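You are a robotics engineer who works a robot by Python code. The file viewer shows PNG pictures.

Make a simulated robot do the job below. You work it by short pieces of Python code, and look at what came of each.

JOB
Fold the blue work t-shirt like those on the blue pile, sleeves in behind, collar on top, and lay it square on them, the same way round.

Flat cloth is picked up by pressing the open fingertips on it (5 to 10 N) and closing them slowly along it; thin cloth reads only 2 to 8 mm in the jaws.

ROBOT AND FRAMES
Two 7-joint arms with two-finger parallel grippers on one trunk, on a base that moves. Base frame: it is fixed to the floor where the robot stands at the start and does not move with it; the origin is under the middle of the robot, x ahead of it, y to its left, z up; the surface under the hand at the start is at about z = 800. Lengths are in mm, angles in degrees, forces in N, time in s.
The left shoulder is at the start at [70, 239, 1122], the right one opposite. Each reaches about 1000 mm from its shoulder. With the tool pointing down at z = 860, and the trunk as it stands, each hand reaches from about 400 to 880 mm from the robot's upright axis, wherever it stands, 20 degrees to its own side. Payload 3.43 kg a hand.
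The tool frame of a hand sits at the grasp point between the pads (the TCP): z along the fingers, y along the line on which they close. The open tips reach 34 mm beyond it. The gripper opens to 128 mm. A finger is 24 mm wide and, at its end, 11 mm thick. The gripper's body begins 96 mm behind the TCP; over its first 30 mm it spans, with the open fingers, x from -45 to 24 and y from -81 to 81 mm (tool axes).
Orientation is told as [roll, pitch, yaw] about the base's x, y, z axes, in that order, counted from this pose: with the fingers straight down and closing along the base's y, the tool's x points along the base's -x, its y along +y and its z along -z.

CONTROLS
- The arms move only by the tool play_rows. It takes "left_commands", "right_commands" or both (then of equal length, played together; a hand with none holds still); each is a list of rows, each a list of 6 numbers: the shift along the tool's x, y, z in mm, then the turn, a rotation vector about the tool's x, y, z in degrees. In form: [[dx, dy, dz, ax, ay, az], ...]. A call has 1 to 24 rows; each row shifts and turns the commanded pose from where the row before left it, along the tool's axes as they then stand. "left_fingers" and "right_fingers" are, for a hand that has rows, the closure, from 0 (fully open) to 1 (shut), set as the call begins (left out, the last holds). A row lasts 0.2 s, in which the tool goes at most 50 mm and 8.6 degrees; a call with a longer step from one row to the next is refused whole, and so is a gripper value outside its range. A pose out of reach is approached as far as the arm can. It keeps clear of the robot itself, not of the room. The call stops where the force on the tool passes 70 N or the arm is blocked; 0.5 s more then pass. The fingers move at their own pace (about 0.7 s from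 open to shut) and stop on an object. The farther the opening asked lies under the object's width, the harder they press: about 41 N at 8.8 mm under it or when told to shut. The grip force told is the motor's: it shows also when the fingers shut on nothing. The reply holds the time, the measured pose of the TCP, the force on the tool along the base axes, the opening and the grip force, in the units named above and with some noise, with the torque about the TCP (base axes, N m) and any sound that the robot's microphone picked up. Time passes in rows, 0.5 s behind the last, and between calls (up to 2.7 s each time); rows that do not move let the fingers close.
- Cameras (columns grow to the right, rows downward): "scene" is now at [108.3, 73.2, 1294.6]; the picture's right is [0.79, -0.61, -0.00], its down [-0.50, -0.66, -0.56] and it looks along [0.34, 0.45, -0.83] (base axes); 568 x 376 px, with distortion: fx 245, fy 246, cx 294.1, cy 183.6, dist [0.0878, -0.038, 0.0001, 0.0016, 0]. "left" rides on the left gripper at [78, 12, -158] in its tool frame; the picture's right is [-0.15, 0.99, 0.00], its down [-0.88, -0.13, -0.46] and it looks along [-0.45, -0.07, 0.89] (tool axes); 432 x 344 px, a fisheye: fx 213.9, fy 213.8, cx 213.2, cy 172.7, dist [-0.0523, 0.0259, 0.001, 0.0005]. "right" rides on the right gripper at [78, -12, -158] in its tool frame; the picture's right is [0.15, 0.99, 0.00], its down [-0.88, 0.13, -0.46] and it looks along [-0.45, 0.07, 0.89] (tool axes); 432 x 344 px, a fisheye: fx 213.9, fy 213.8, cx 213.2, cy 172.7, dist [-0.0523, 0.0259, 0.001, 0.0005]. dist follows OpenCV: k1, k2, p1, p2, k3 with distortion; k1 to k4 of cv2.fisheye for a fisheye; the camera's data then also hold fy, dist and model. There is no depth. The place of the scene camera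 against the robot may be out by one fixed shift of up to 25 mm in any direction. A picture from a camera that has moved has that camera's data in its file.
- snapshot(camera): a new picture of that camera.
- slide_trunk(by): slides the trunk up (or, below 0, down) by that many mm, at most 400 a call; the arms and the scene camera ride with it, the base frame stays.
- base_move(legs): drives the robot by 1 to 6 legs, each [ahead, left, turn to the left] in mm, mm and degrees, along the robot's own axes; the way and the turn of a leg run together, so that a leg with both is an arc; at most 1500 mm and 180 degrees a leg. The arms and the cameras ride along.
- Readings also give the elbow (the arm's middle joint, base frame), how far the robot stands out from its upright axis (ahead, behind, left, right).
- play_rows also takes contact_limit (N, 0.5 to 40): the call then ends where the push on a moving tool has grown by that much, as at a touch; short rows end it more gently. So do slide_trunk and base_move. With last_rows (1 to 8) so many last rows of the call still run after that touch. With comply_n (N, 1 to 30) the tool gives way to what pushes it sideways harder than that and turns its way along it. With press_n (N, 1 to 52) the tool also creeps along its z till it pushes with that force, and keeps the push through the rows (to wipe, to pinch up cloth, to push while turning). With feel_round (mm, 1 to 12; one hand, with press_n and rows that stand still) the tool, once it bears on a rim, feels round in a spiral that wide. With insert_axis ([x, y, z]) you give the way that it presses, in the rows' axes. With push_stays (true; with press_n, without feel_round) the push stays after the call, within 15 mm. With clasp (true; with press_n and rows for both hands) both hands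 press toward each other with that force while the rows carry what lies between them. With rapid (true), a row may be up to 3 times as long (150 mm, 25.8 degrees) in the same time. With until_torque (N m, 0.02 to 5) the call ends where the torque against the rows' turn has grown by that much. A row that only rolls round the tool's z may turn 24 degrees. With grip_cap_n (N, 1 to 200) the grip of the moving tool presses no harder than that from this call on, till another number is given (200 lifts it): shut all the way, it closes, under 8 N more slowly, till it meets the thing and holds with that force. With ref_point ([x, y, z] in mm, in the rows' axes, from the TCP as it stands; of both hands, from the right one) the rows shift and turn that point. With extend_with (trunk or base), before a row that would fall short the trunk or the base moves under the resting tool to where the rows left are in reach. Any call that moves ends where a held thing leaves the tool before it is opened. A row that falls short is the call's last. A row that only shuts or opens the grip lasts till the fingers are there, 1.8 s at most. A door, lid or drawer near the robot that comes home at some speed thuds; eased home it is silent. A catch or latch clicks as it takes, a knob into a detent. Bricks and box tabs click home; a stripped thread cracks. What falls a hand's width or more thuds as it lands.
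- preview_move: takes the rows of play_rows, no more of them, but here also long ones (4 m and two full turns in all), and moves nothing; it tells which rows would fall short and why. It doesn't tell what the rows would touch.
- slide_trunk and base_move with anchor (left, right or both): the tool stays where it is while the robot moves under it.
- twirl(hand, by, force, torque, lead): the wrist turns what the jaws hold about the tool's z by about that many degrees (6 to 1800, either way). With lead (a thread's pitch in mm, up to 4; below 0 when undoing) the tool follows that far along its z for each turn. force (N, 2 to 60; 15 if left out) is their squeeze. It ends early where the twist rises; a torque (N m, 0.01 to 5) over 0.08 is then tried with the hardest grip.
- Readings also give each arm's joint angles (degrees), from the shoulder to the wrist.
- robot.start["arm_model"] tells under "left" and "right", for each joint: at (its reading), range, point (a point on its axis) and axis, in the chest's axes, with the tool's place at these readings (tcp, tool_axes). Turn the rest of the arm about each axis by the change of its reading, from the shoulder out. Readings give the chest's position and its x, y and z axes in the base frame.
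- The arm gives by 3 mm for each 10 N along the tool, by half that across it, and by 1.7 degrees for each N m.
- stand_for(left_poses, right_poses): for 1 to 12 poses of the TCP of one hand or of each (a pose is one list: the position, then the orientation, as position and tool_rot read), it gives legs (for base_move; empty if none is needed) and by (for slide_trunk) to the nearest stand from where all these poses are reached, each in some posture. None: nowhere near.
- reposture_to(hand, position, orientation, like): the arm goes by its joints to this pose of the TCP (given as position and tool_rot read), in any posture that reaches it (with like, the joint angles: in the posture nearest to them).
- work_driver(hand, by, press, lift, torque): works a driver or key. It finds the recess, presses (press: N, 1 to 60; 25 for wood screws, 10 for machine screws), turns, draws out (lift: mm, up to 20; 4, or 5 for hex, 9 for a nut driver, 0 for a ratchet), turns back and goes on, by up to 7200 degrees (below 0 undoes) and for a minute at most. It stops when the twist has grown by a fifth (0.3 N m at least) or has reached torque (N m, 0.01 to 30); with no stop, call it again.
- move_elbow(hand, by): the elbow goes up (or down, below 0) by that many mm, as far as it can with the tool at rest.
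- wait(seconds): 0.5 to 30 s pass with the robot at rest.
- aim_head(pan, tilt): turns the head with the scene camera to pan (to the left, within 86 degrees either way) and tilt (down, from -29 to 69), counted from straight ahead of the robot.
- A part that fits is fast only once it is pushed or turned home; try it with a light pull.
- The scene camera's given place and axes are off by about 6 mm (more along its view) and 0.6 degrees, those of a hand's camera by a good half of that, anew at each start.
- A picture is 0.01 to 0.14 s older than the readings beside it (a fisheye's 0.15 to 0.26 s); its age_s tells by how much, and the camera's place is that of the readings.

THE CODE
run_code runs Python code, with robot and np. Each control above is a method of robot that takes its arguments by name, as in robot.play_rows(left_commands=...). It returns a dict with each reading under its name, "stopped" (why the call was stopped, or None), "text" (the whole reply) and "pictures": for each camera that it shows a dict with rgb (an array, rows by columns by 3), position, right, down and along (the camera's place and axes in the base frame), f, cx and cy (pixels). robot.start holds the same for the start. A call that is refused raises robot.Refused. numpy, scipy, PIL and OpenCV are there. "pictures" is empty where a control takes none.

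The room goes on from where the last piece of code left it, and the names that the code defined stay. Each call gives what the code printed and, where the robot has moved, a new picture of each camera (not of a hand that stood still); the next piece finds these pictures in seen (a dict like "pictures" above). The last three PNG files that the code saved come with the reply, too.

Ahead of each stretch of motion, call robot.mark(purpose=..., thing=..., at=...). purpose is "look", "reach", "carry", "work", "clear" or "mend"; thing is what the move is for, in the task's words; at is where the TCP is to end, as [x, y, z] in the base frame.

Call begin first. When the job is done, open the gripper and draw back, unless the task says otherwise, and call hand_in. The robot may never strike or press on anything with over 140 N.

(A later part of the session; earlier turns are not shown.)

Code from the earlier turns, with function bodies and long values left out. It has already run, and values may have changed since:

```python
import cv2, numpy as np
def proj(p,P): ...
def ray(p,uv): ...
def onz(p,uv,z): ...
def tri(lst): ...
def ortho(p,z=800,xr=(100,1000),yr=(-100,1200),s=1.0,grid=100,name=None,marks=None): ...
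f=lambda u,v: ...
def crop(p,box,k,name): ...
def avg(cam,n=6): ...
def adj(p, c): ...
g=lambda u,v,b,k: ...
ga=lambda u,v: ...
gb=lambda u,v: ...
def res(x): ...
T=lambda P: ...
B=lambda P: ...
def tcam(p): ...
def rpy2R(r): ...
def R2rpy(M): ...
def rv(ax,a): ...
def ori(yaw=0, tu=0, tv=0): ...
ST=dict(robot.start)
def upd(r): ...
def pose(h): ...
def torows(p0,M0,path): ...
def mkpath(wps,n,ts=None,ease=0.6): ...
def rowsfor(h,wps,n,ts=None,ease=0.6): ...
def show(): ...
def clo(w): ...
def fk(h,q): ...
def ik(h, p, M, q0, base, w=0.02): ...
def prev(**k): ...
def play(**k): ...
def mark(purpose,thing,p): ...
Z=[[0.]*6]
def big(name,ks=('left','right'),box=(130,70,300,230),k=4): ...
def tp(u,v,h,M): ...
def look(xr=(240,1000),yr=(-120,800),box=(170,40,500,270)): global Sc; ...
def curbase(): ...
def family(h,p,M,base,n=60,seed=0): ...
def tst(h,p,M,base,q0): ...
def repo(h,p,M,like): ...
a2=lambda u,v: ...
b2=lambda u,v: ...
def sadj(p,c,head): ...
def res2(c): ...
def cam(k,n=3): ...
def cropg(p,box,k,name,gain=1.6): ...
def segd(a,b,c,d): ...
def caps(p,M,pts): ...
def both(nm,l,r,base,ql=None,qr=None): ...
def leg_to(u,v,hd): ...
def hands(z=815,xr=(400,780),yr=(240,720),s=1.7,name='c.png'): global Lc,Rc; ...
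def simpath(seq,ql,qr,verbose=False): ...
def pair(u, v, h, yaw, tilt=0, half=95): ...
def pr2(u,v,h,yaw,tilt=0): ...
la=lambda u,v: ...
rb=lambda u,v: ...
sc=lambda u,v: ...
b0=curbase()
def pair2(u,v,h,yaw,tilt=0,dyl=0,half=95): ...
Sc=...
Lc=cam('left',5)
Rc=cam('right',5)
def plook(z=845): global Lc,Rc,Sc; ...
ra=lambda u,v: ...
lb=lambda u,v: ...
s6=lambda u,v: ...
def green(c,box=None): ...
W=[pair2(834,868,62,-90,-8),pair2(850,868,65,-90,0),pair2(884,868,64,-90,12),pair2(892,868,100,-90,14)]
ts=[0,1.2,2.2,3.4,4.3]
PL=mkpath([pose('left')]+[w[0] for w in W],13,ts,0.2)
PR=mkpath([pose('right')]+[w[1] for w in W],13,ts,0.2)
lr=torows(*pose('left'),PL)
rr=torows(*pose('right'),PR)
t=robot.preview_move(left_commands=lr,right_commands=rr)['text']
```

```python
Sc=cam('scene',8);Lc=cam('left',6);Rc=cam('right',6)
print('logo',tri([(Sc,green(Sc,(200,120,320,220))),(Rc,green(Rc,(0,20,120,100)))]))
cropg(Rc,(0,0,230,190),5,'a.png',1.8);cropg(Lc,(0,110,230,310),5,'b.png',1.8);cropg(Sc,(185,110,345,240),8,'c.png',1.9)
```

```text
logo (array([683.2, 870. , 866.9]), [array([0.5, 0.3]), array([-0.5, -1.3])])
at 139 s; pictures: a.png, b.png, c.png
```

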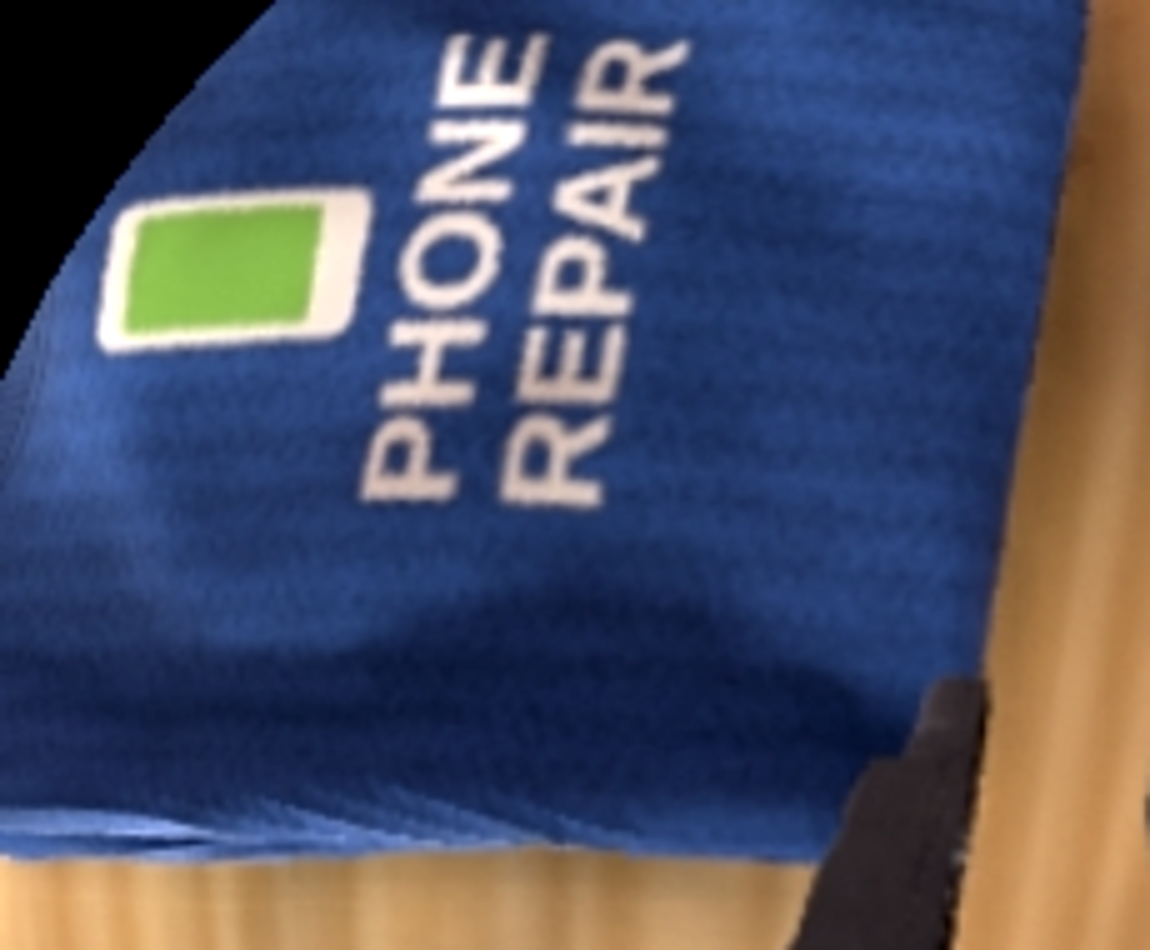

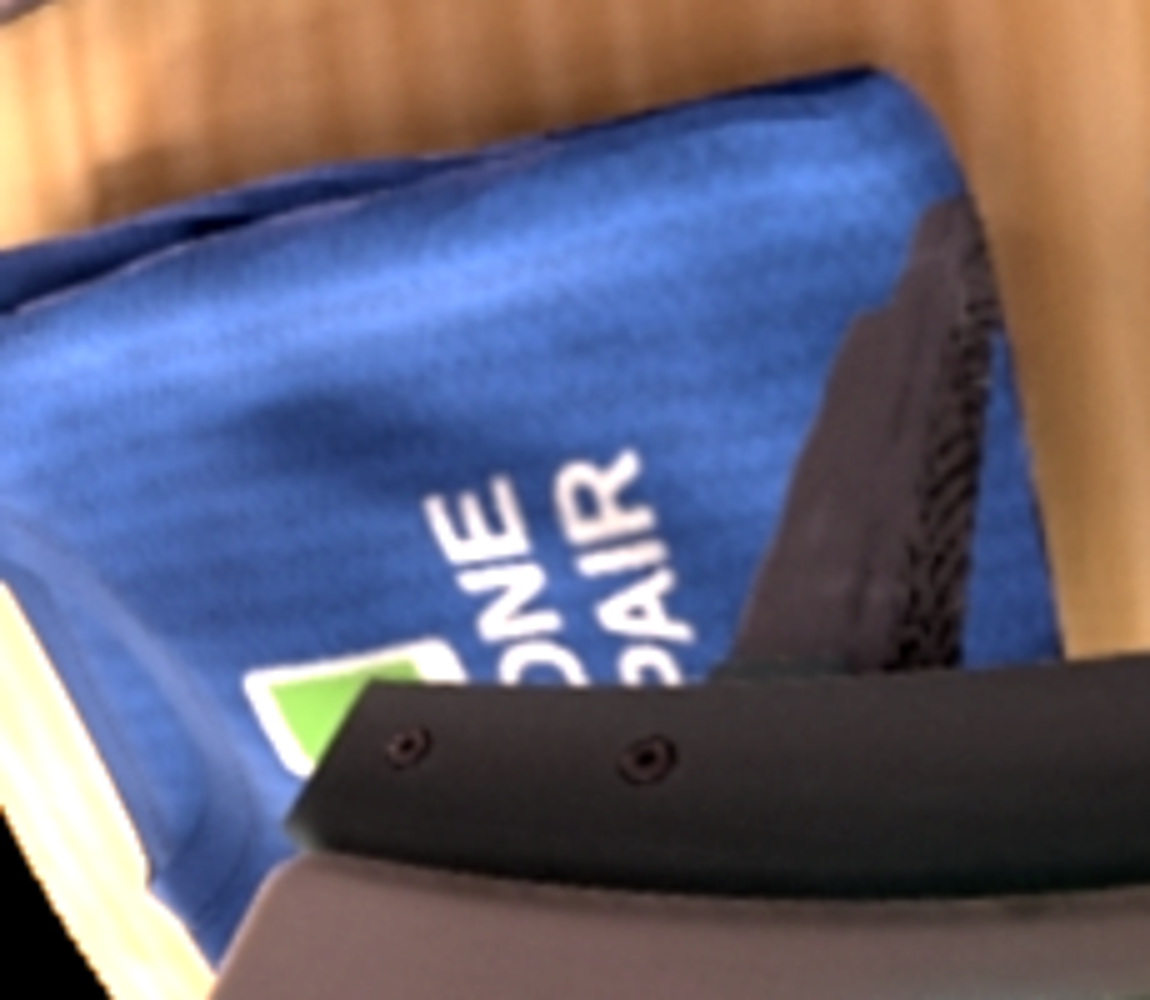

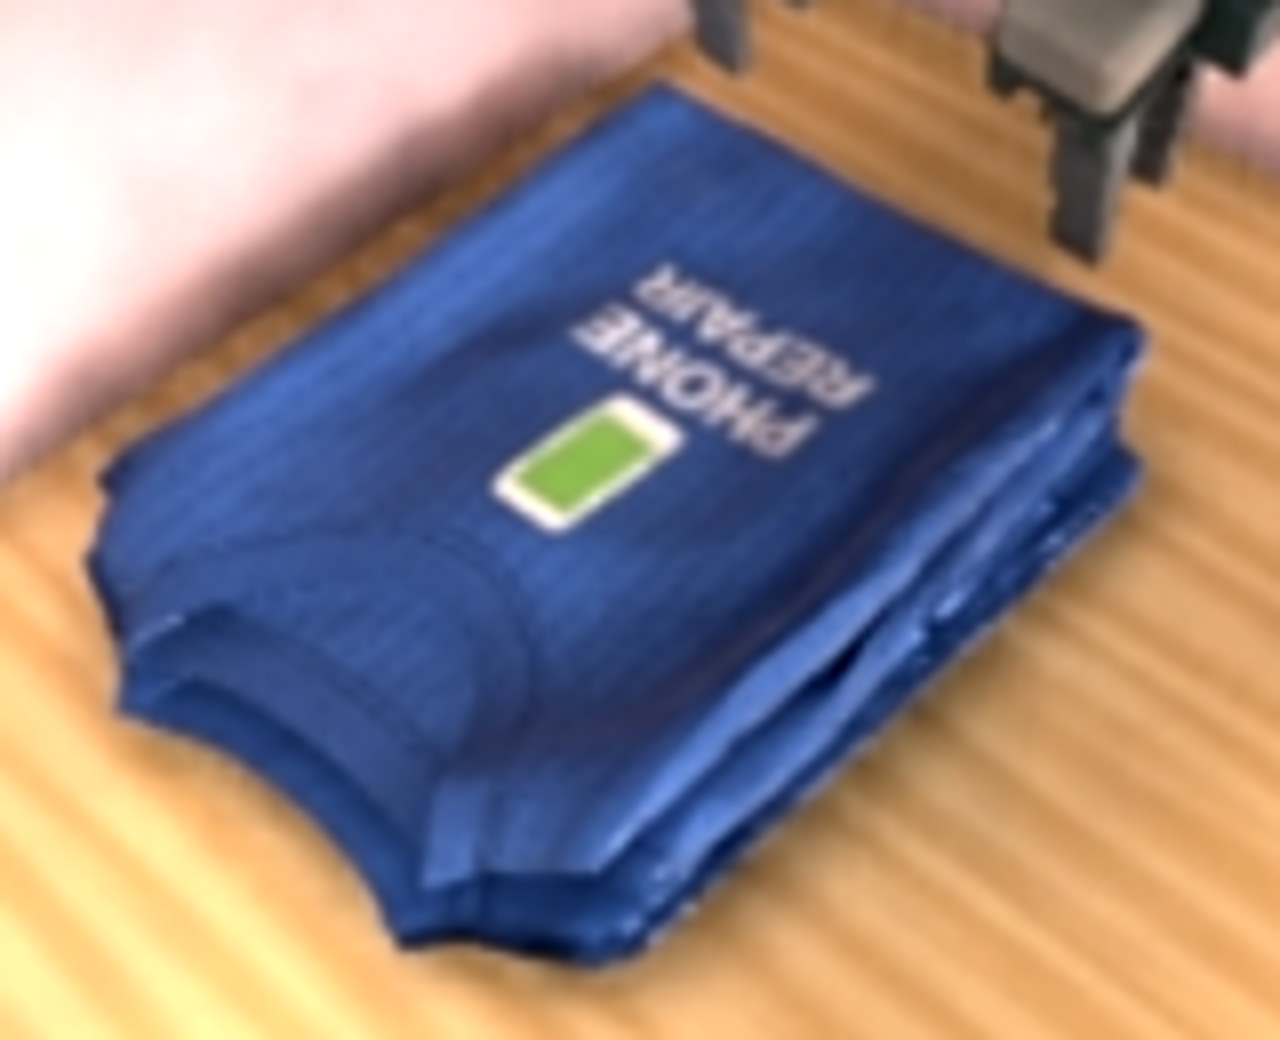

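```python
ra=lambda u,v:g(u,v,(0,0),5); lb=lambda u,v:g(u,v,(0,110),5); s8=lambda u,v:g(u,v,(185,110),8)
print('neckR',tri([(Sc,s8(422,888)),(Lc,lb(147,887))]))
print('far left',tri([(Sc,s8(655,82)),(Lc,lb(895,78))]))
print('R end',tri([(Sc,s8(672,265)),(Lc,lb(637,452)),(Rc,ra(688,42))]))
print('E end',tri([(Sc,s8(570,335)),(Lc,lb(424,498)),(Rc,ra(447,36))]))
print('P',tri([(Sc,s8(783,460)),(Rc,ra(360,502))]),'R',tri([(Sc,s8(878,378)),(Rc,ra(602,507))]))
print('logo near L',tri([(Sc,s8(490,487)),(Lc,lb(243,675)),(Rc,ra(117,207))]))
for z in(850,860,870,880): print(z,'far edge',onz(Rc,ra(1085,50),z),onz(Rc,ra(985,650),z),onz(Sc,s8(900,212),z),'far R',onz(Sc,s8(1145,330),z),'shR',onz(Sc,s8(597,872),z),'right edge',onz(Sc,s8(800,615),z))
```

```text
neckR (array([523.5, 789.8, 849.8]), [array([0.2, 0. ]), array([-0.3, -0.1])])
far left (array([ 862.6, 1000.9,  879.7]), [array([ 0.6, -0.1]), array([-1.9, -1.1])])
R end (array([789.2, 926.8, 863.3]), [array([-0. ,  0.1]), array([-0.1,  0.3]), array([ 0.4, -0.2])])
E end (array([730.4, 926.4, 866.2]), [array([0.2, 0.1]), array([-0.5,  0. ]), array([ 0.3, -0.4])])
P (array([732.2, 813.1, 867.5]), [array([0.3, 0.1]), array([-0.4, -0.7])]) R (array([790.3, 813.6, 866.6]), [array([0.4, 0.1]), array([-0.5, -1. ])])
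logo near L (array([650.1, 886.5, 870.8]), [array([0.4, 0.1]), array([-0.6, -0. ]), array([ 0.2, -0.4])])
850 far edge [883.8 948.9 850. ] [883.  787.1 850. ] [889.  884.3 850. ] far R [894.5 757.4 850. ] shR [563.8 749.7 850. ] right edge [689.  769.2 850. ]
860 far edge [881.6 943.2 860. ] [880.9 787.9 860. ] [879.6 876.6 860. ] far R [885.  752.1 860. ] shR [560.1 744.5 860. ] right edge [683.1 763.6 860. ]
870 far edge [879.5 937.5 870. ] [878.7 788.7 870. ] [870.1 869.  870. ] far R [875.4 746.7 870. ] shR [556.5 739.2 870. ] right edge [677.3 758.  870. ]
880 far edge [877.3 931.9 880. ] [876.6 789.5 880. ] [860.7 861.3 880. ] far R [865.9 741.3 880. ] shR [552.8 734.  880. ] right edge [671.4 752.4 880. ]
at 139 s; pictures: none, as the robot has not moved
```

```python
W=[pair2(918,868,85,-90,15),pair2(923,868,52,-90,15),pair2(912,868,48,-90,14),pair2(893,868,48,-90,12)]
ts=[0,1,2,2.8,4.6]
PL=mkpath([pose('left')]+[w[0] for w in W],14,ts,0.3);PR=mkpath([pose('right')]+[w[1] for w in W],14,ts,0.3)
lr=torows(*pose('left'),PL);rr=torows(*pose('right'),PR)
t=robot.preview_move(left_commands=lr,right_commands=rr)['text'];print(t)
if 'every row' in t:
    mark('work','blue work t-shirt: square it on the blue pile',W[-1][0][0])
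    r=play(left_commands=lr,right_commands=rr);show();plook(860)
    print('logo',tri([(Sc,green(Sc,(200,120,320,220))),(Rc,green(Rc,(0,0,140,120)))]))
```

```text
every row is in reach
left T [885.7 955.3 883.4] rpy [ 12.5  11.6 -87.5] F [0.4 0.3 0.2] open 31.5 grip 0.1 elb [ 513.2  889.7 1229. ] q [  92.   19. -121.   50.   96.  -57.  -79.]
right T [885.4 765.8 883.9] rpy [ 12.7  11.7 -87.5] F [-0.4 -0.4  0.7] open 32.3 grip 0.0 elb [ 733.4  415.6 1241. ] q [  93.   -6. -123.   54.  -78.   51.   -7.]
t 142.3 stopped None base [212.7 371.8] 23.700000000000003 chest z 1234.4
logo (array([685.4, 871.8, 862. ]), [array([1.1, 0.7]), array([-1.1, -3.3])])
at 143 s; pictures: scene, right, left, a.png, b.png
```

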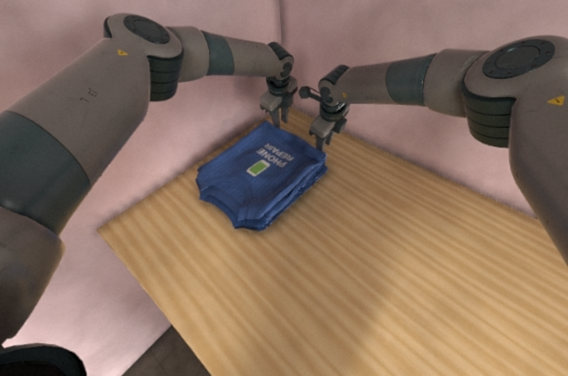

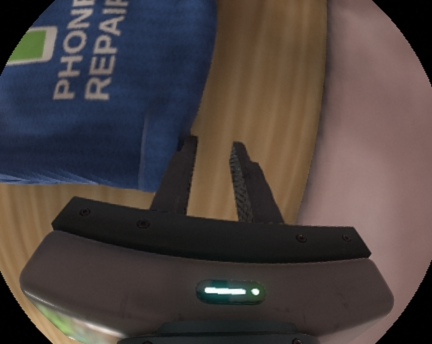

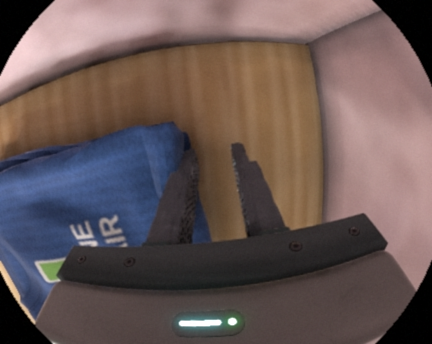

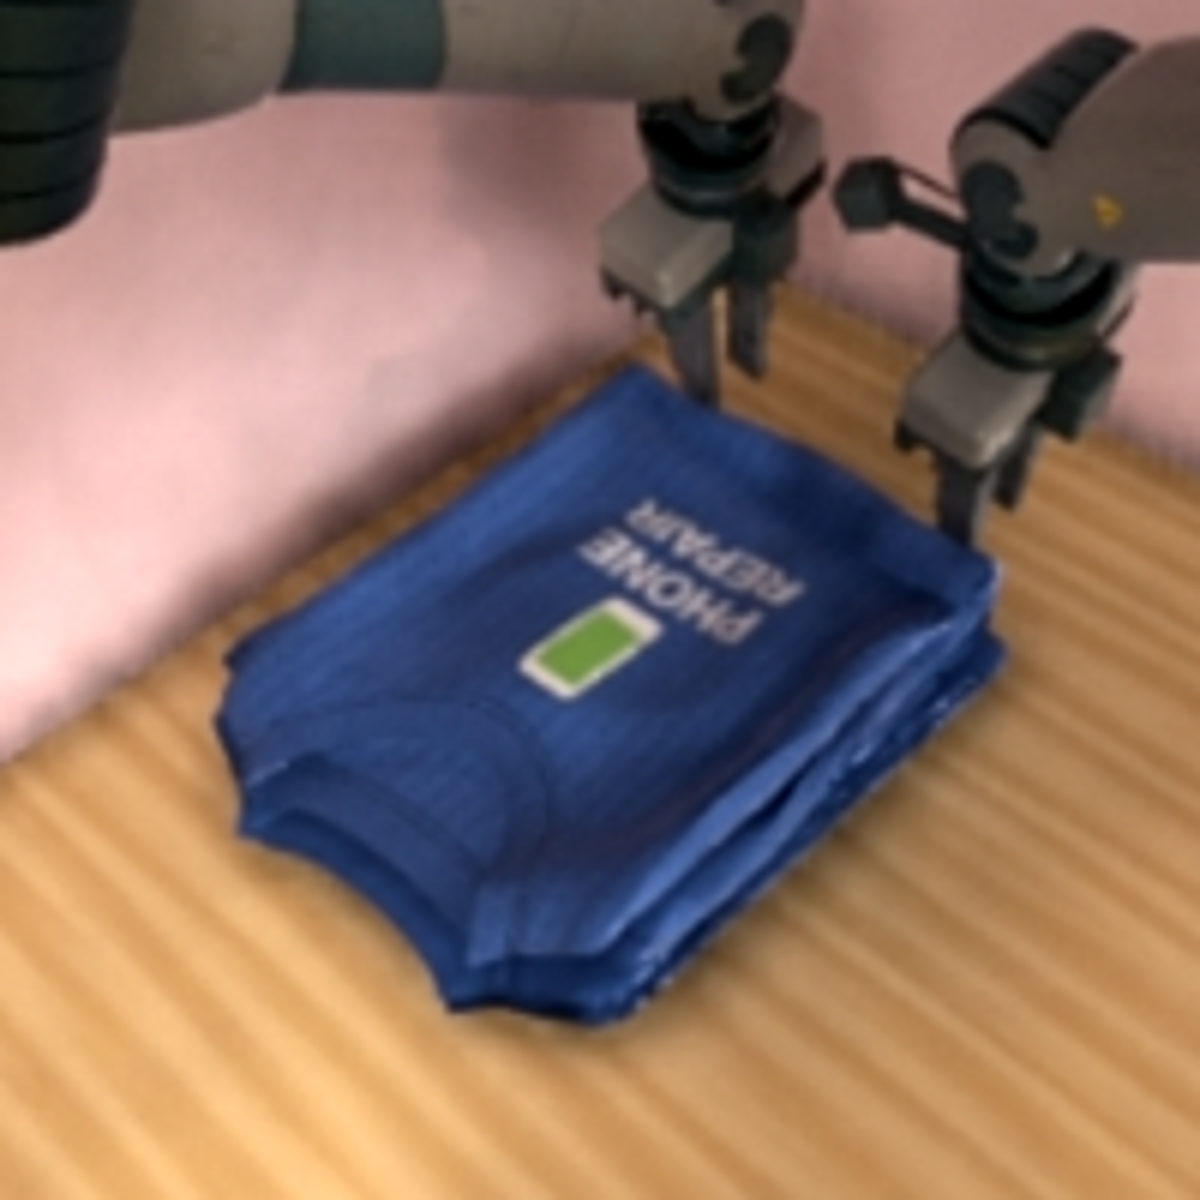

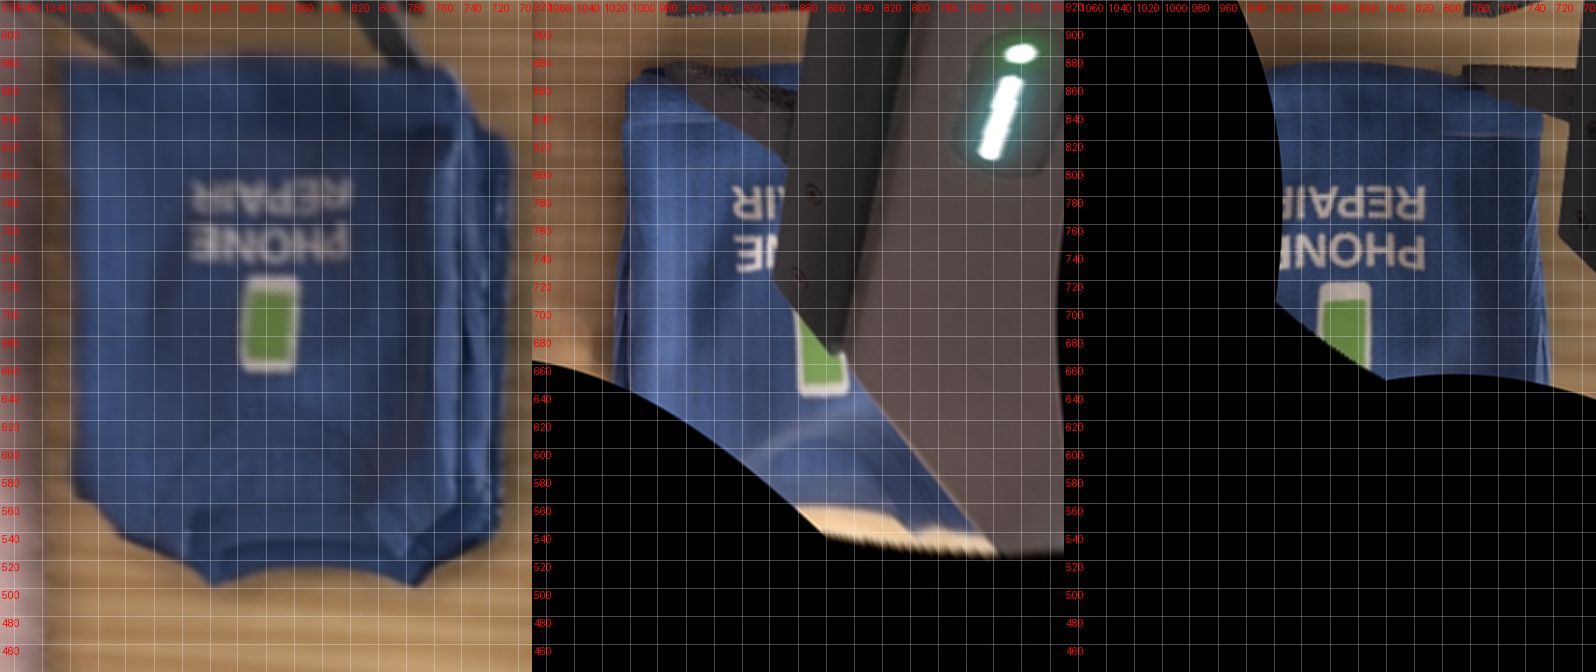

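```python
for tl in(0,-10):
    W=[pair2(908,868,62,-90,13),pair2(900,868,108,-90,12),pair2(760,868,120,-90,4),pair2(630,868,105,-90,tl),pair2(615,868,62,-90,tl)]
    ts=[0,0.9,1.9,4,6,7.2]
    PL=mkpath([pose('left')]+[w[0] for w in W],20,ts,0.3);PR=mkpath([pose('right')]+[w[1] for w in W],20,ts,0.3)
    w_,ev,ql,qr=simpath([(a,b,b0) for a,b in list(zip(PL,PR))[3::4]+[pair2(598,868,48,-90,tl)]],ST['left_joint angles'],ST['right_joint angles'],True)
    prev(left_commands=torows(*pose('left'),PL),right_commands=torows(*pose('right'),PR))
```

```text
[899. 956. 911.] [  91.   17. -119.   44.   99.  -59.  -83.] 0 elb [ 526.  874. 1232.] | [  93.   -7. -121.   49.  -76.   54.  -13.] 0 [ 730.  419. 1243.] gap 36
[852. 956. 951.] [  98.   23. -121.   58.   98.  -64.  -78.] 0 elb [ 494.  909. 1278.] | [  98.   -5. -119.   59.  -74.   57.   -7.] 0 [ 736.  406. 1284.] gap 36
[727. 956. 955.] [ 106.   36. -126.   86.   93.  -66.  -66.] 0 elb [ 411.  971. 1318.] | [ 103.   -5. -119.   78.  -74.   53.   11.] 0 [ 728.  407. 1320.] gap 36
[631. 956. 941.] [ 109.   46. -130.  102.   88.  -68.  -60.] 0 elb [ 345. 1005. 1324.] | [ 105.   -9. -120.   88.  -77.   49.   25.] 0 [ 710.  429. 1331.] gap 36
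[615. 956. 898.] [ 106.   47. -132.  103.   83.  -64.  -57.] 0 elb [ 344. 1009. 1302.] | [ 102.  -11. -123.   88.  -81.   46.   29.] 0 [ 705.  444. 1307.] gap 36
[598. 956. 884.] [ 105.   48. -133.  105.   81.  -63.  -55.] 0 elb [ 334. 1015. 1296.] | [ 101.  -13. -124.   89.  -83.   44.   32.] 0 [ 698.  453. 1301.] gap 36
every row is in reach
[899. 956. 911.] [  91.   17. -119.   44.   99.  -59.  -83.] 0 elb [ 526.  874. 1232.] | [  93.   -7. -121.   49.  -76.   54.  -13.] 0 [ 730.  419. 1243.] gap 36
[852. 956. 951.] [  98.   23. -121.   58.   98.  -64.  -78.] 0 elb [ 494.  909. 1279.] | [  98.   -5. -119.   59.  -74.   57.   -7.] 0 [ 736.  406. 1284.] gap 36
[728. 956. 955.] [ 106.   35. -126.   83.   95.  -68.  -68.] 0 elb [ 419.  966. 1318.] | [ 102.   -5. -118.   76.  -72.   54.    8.] 0 [ 732.  404. 1313.] gap 36
[636. 956. 941.] [ 108.   40. -131.   93.   96.  -75.  -67.] 0 elb [ 386.  985. 1324.] | [ 100.   -5. -115.   83.  -68.   52.   13.] 0 [ 731.  409. 1297.] gap 36
[621. 956. 897.] [ 104.   40. -132.   94.   93.  -71.  -65.] 0 elb [ 385.  990. 1302.] | [  97.   -7. -118.   83.  -71.   48.   16.] 0 [ 727.  420. 1273.] gap 36
[604. 956. 883.] [ 104.   42. -133.   97.   91.  -70.  -63.] 0 elb [ 376.  996. 1297.] | [  96.   -8. -119.   84.  -73.   46.   18.] 0 [ 722.  428. 1268.] gap 36
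every row is in reach
at 143 s; pictures: scene
```

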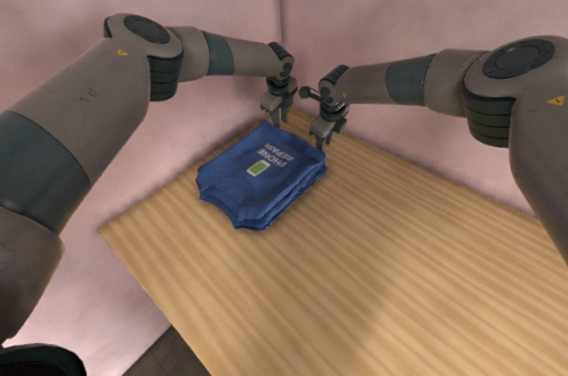

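```python
tl=-22
W=[pair2(908,868,62,-90,13),pair2(900,868,108,-90,11),pair2(760,868,122,-90,-5),pair2(625,868,108,-90,tl),pair2(610,868,60,-90,tl)]
ts=[0,0.9,1.9,4,6,7.6]
PL=mkpath([pose('left')]+[w[0] for w in W],22,ts,0.3);PR=mkpath([pose('right')]+[w[1] for w in W],22,ts,0.3)
w_,ev,ql,qr=simpath([(a,b,b0) for a,b in list(zip(PL,PR))[3::3]+[pair2(590,868,55,-90,tl)]],ST['left_joint angles'],ST['right_joint angles'])
lr=torows(*pose('left'),PL);rr=torows(*pose('right'),PR)
t=robot.preview_move(left_commands=lr,right_commands=rr)['text'];print(t,ev)
if 'every row' in t and ev<990:
    mark('reach','blue work t-shirt: square it on the blue pile',W[-1][0][0])
    r=play(left_commands=lr,right_commands=rr);show()
    r=play(left_commands=Z*5,right_commands=Z*5,press_n=4);show();plook(860)
```

```text
every row is in reach 974.6157761196373
left T [622.  956.2 894. ] rpy [-22.6  10.9 -94.7] F [ 0.7  1.2 -0.2] open 31.5 grip 0.1 elb [ 412.7  979.6 1264. ] q [  98.   37. -123.   85.   96.  -87.  -71.]
right T [622.6 766.  894.7] rpy [-22.9  11.  -94.8] F [-1.3 -0.8 -0.6] open 32.3 grip 0.0 elb [ 744.2  399.  1230. ] q [  91.   -2. -112.   78.  -61.   54.    4.]
t 147.4 stopped None base [212.7 371.8] 23.700000000000003 chest z 1234.0
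left T [620.9 956.7 890.2] rpy [-22.3  10.9 -94.6] F [1.4 0.6 3.1] open 31.5 grip 0.1 elb [ 410.7  979.9 1262. ] q [  97.   37. -123.   85.   95.  -86.  -71.]
right T [621.3 766.1 891.2] rpy [-22.6  11.  -94.7] F [ 0.2 -2.7  2.9] open 32.3 grip 0.0 elb [ 742.5  400.4 1228. ] q [  91.   -3. -112.   78.  -61.   53.    4.]
t 148.9 stopped None base [212.8 371.8] 23.700000000000003 chest z 1234.0
at 149 s; pictures: scene, right, left, a.png, b.png
```

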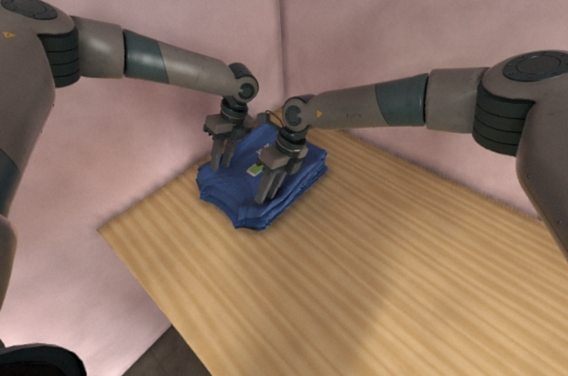

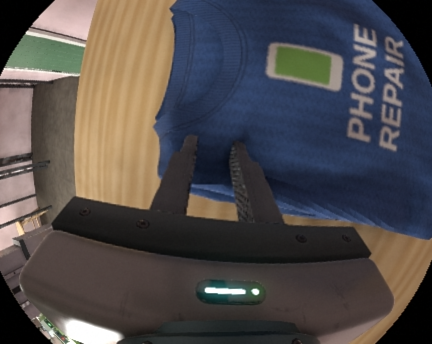

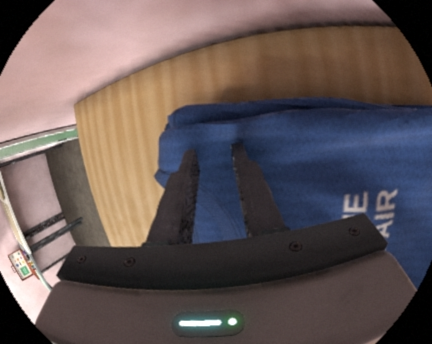

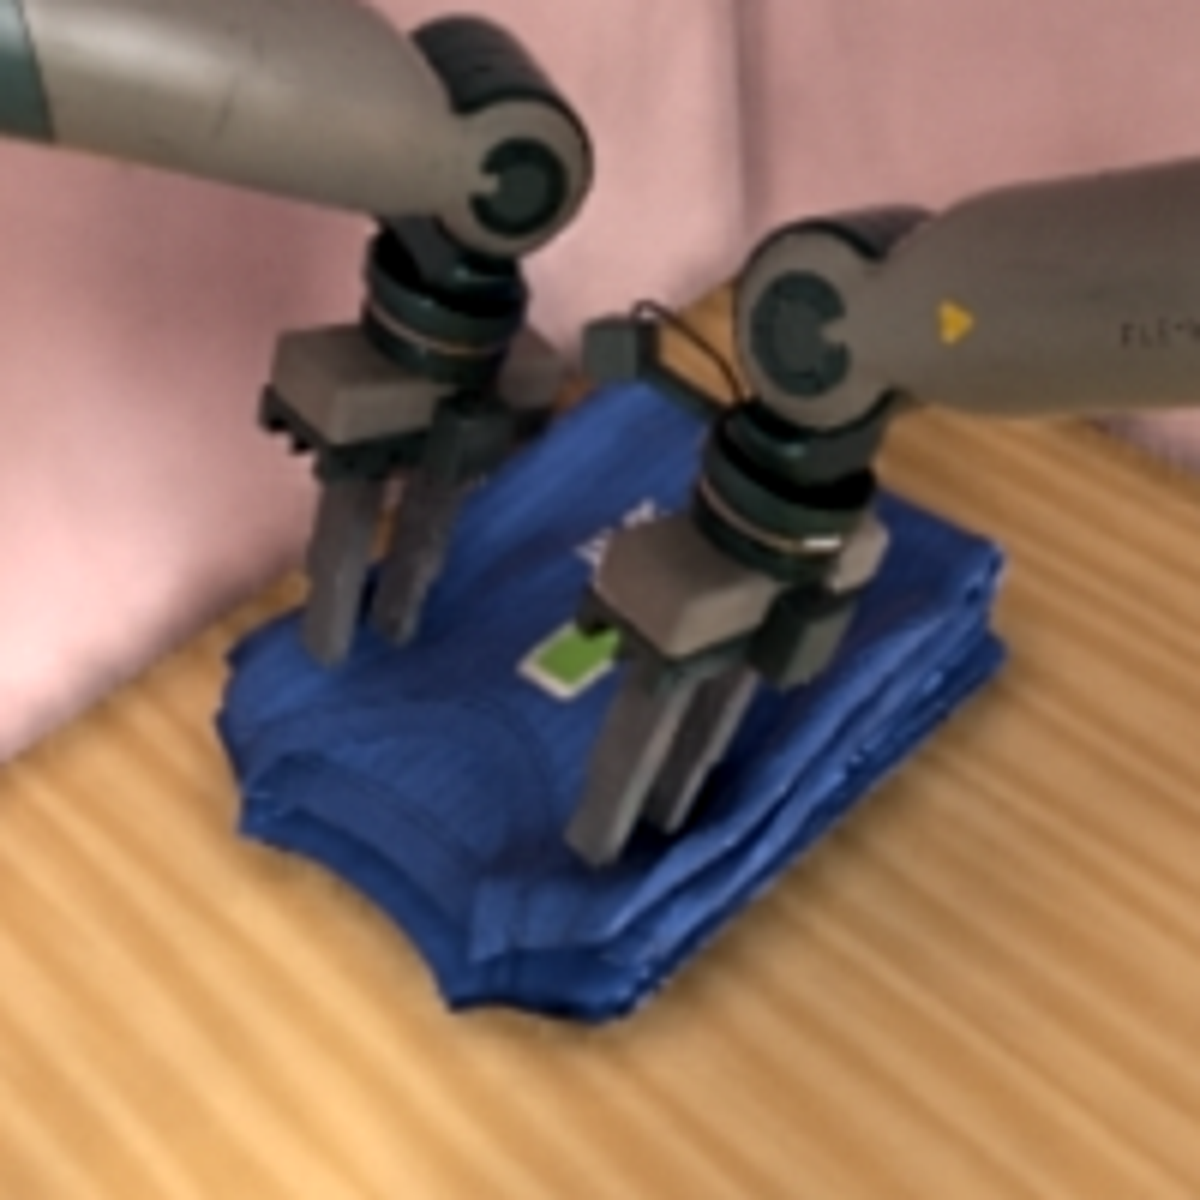

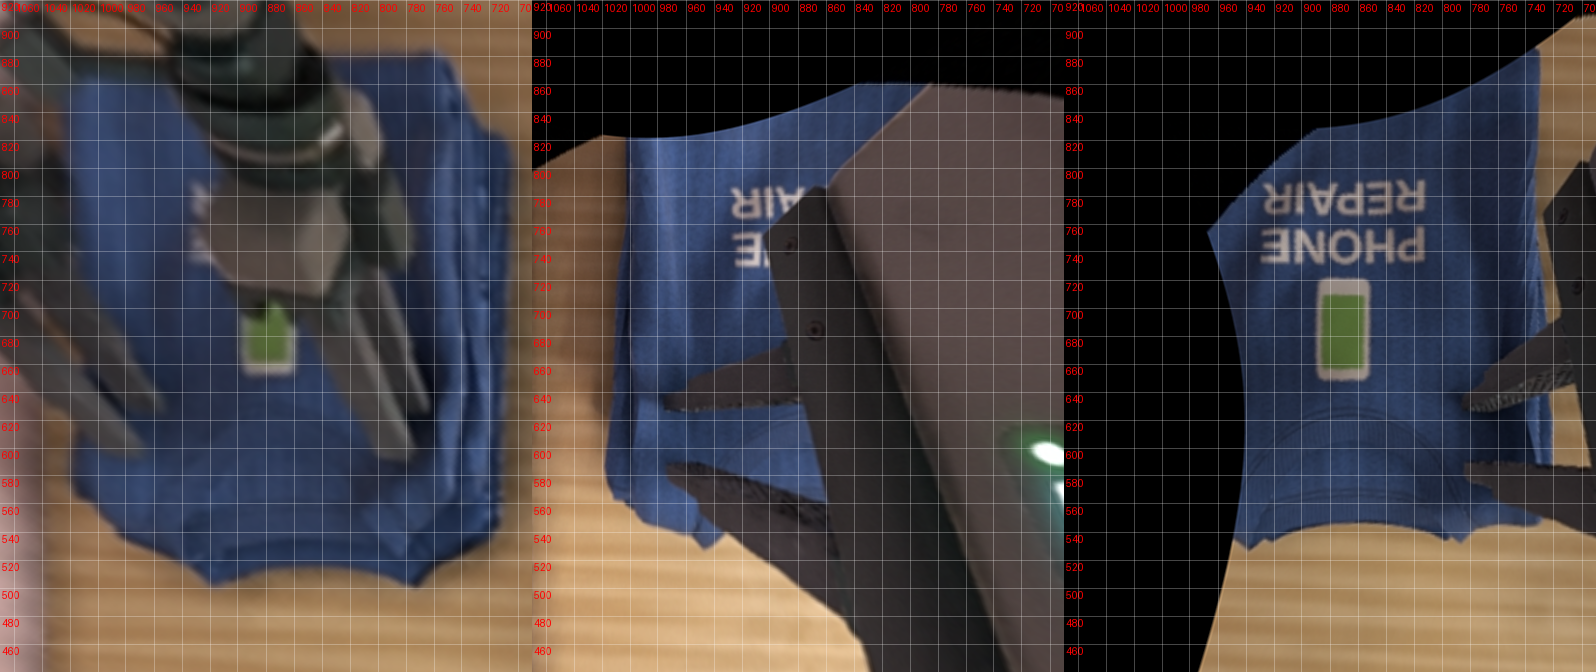

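```python
def shiftrows(h,d,n):
    p,M=pose(h); s=M.T@np.array(d,float)/n; return [[float(a) for a in s]+[0,0,0]]*n
mark('work','blue work t-shirt: square it on the blue pile',pose('left')[0]+[-17,0,0])
r=play(left_commands=shiftrows('left',[-17,0,0],6),right_commands=shiftrows('right',[-17,0,0],6),press_n=4);show();plook(860)
```

```text
left T [604.2 956.9 891.1] rpy [-22.5  10.9 -94.7] F [2.2 1.  0.7] open 31.7 grip 0.3 elb [ 398.1  987.8 1264. ] q [  98.   39. -124.   89.   94.  -86.  -69.]
right T [605.  766.5 891.9] rpy [-22.7  11.1 -94.7] F [ 0.7 -1.3  0.9] open 32.5 grip 0.9 elb [ 741.1  403.7 1232. ] q [  91.   -3. -113.   80.  -62.   52.    7.]
t 150.9 stopped None base [212.8 371.9] 23.700000000000003 chest z 1233.9
at 153 s; pictures: scene, right, left, a.png, b.png
```

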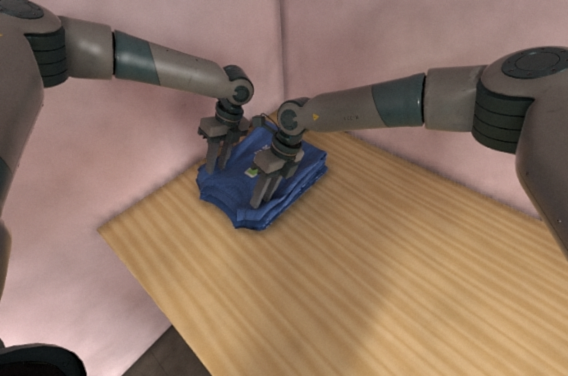

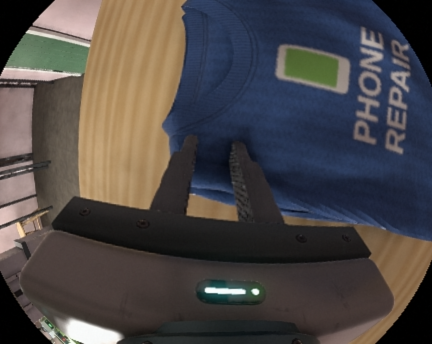

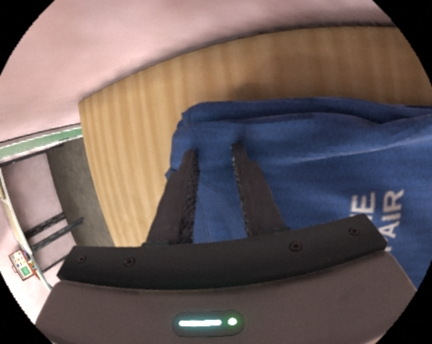

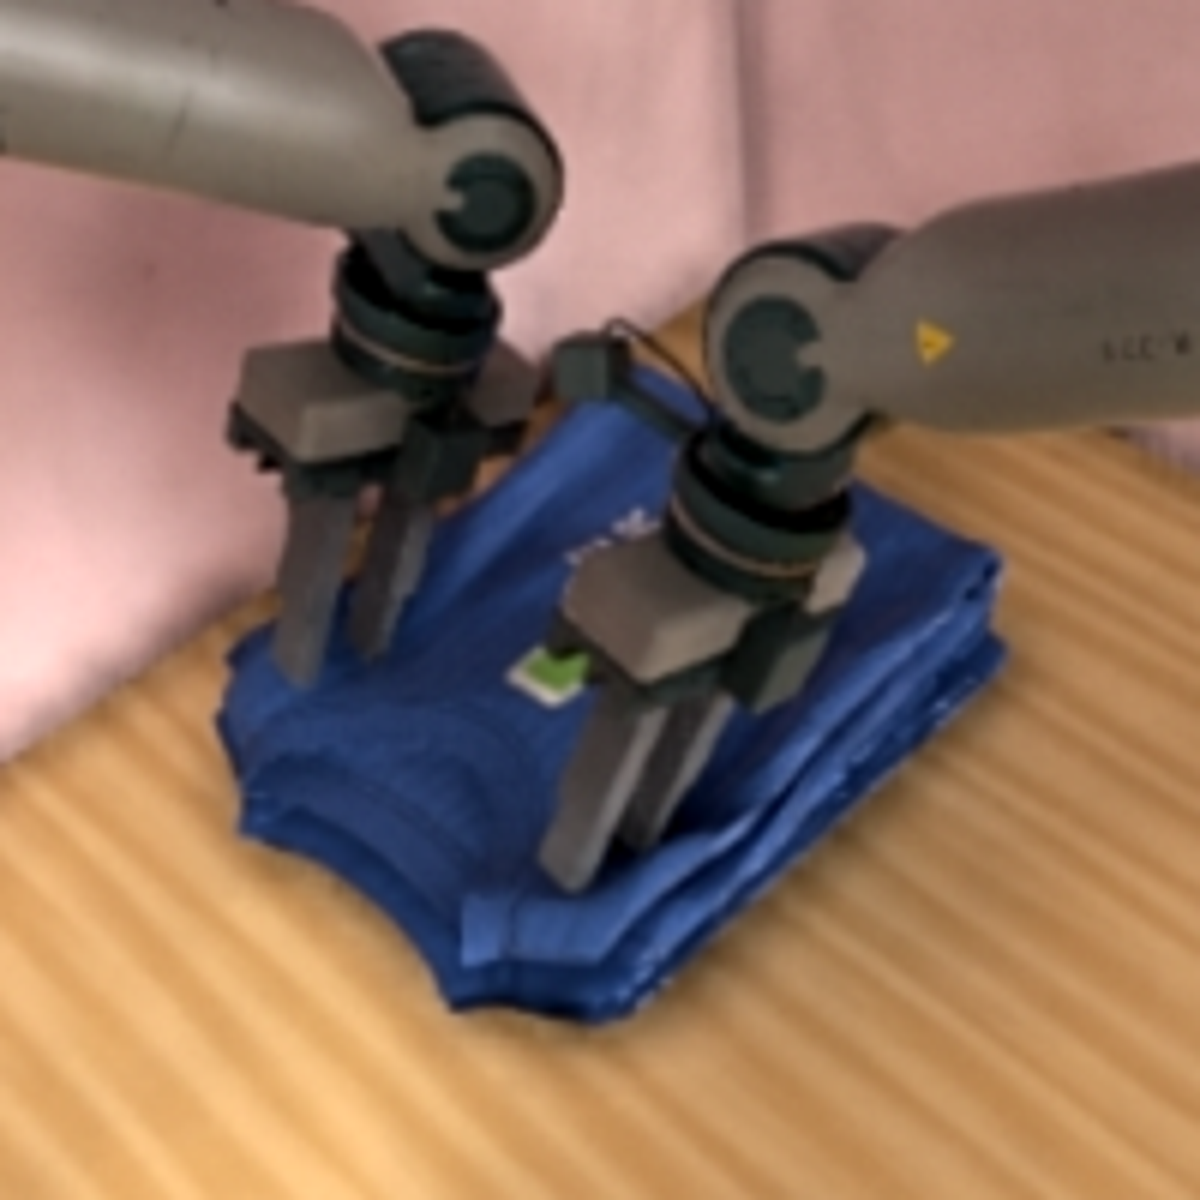

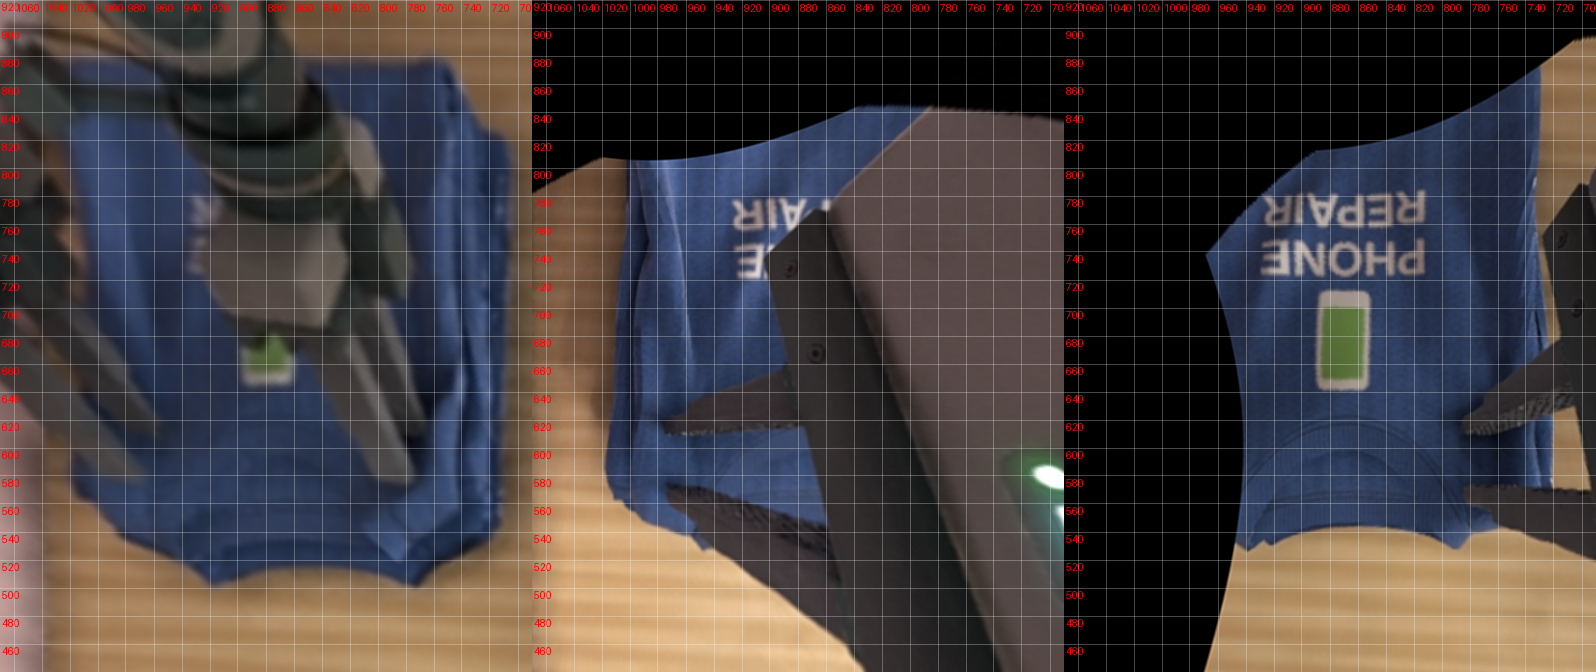

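```python
W=[pair2(597,868,85,-90,-22),pair2(630,850,170,-90,-16),pair2(670,800,250,-90,-8)]
ts=[0,1,2.2,3.4]
PL=mkpath([pose('left')]+[w[0] for w in W],13,ts,0.5);PR=mkpath([pose('right')]+[w[1] for w in W],13,ts,0.5)
w_,ev,ql,qr=simpath([(a,b,b0) for a,b in list(zip(PL,PR))[::3]],ST['left_joint angles'],ST['right_joint angles'])
lr=torows(*pose('left'),PL);rr=torows(*pose('right'),PR)
t=robot.preview_move(left_commands=lr,right_commands=rr)['text'];print(t,ev)
if 'every row' in t and ev<995:
    mark('clear','blue work t-shirt',W[-1][0][0])
    r=play(left_commands=lr[:5],right_commands=rr[:5])
    r=play(left_commands=lr[5:],right_commands=rr[5:],left_fingers=0,right_fingers=0);show();plook(860)
    cropg(Lc,(120,0,400,240),4,'c.png',1.6)
```

```text
every row is in reach 985.186359863913
left T [ 674.8  887.8 1083.9] rpy [ -8.5  11.9 -91.5] F [-0.1  1.  -0.7] open 128.1 grip 0.1 elb [ 395.5  965.9 1368. ] q [ 114.   36. -114.   94.  102.  -92.  -62.]
right T [ 674.9  698.8 1085. ] rpy [ -8.5  11.7 -91.6] F [-0.9 -0.8 -1.8] open 127.9 grip 0.1 elb [ 747.   320.7 1395. ] q [ 113.    7. -109.   93.  -61.   61.   11.]
t 158.6 stopped None base [212.7 371.8] 23.700000000000003 chest z 1234.7
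at 159 s; pictures: scene, right, left, a.png, b.png, c.png
```

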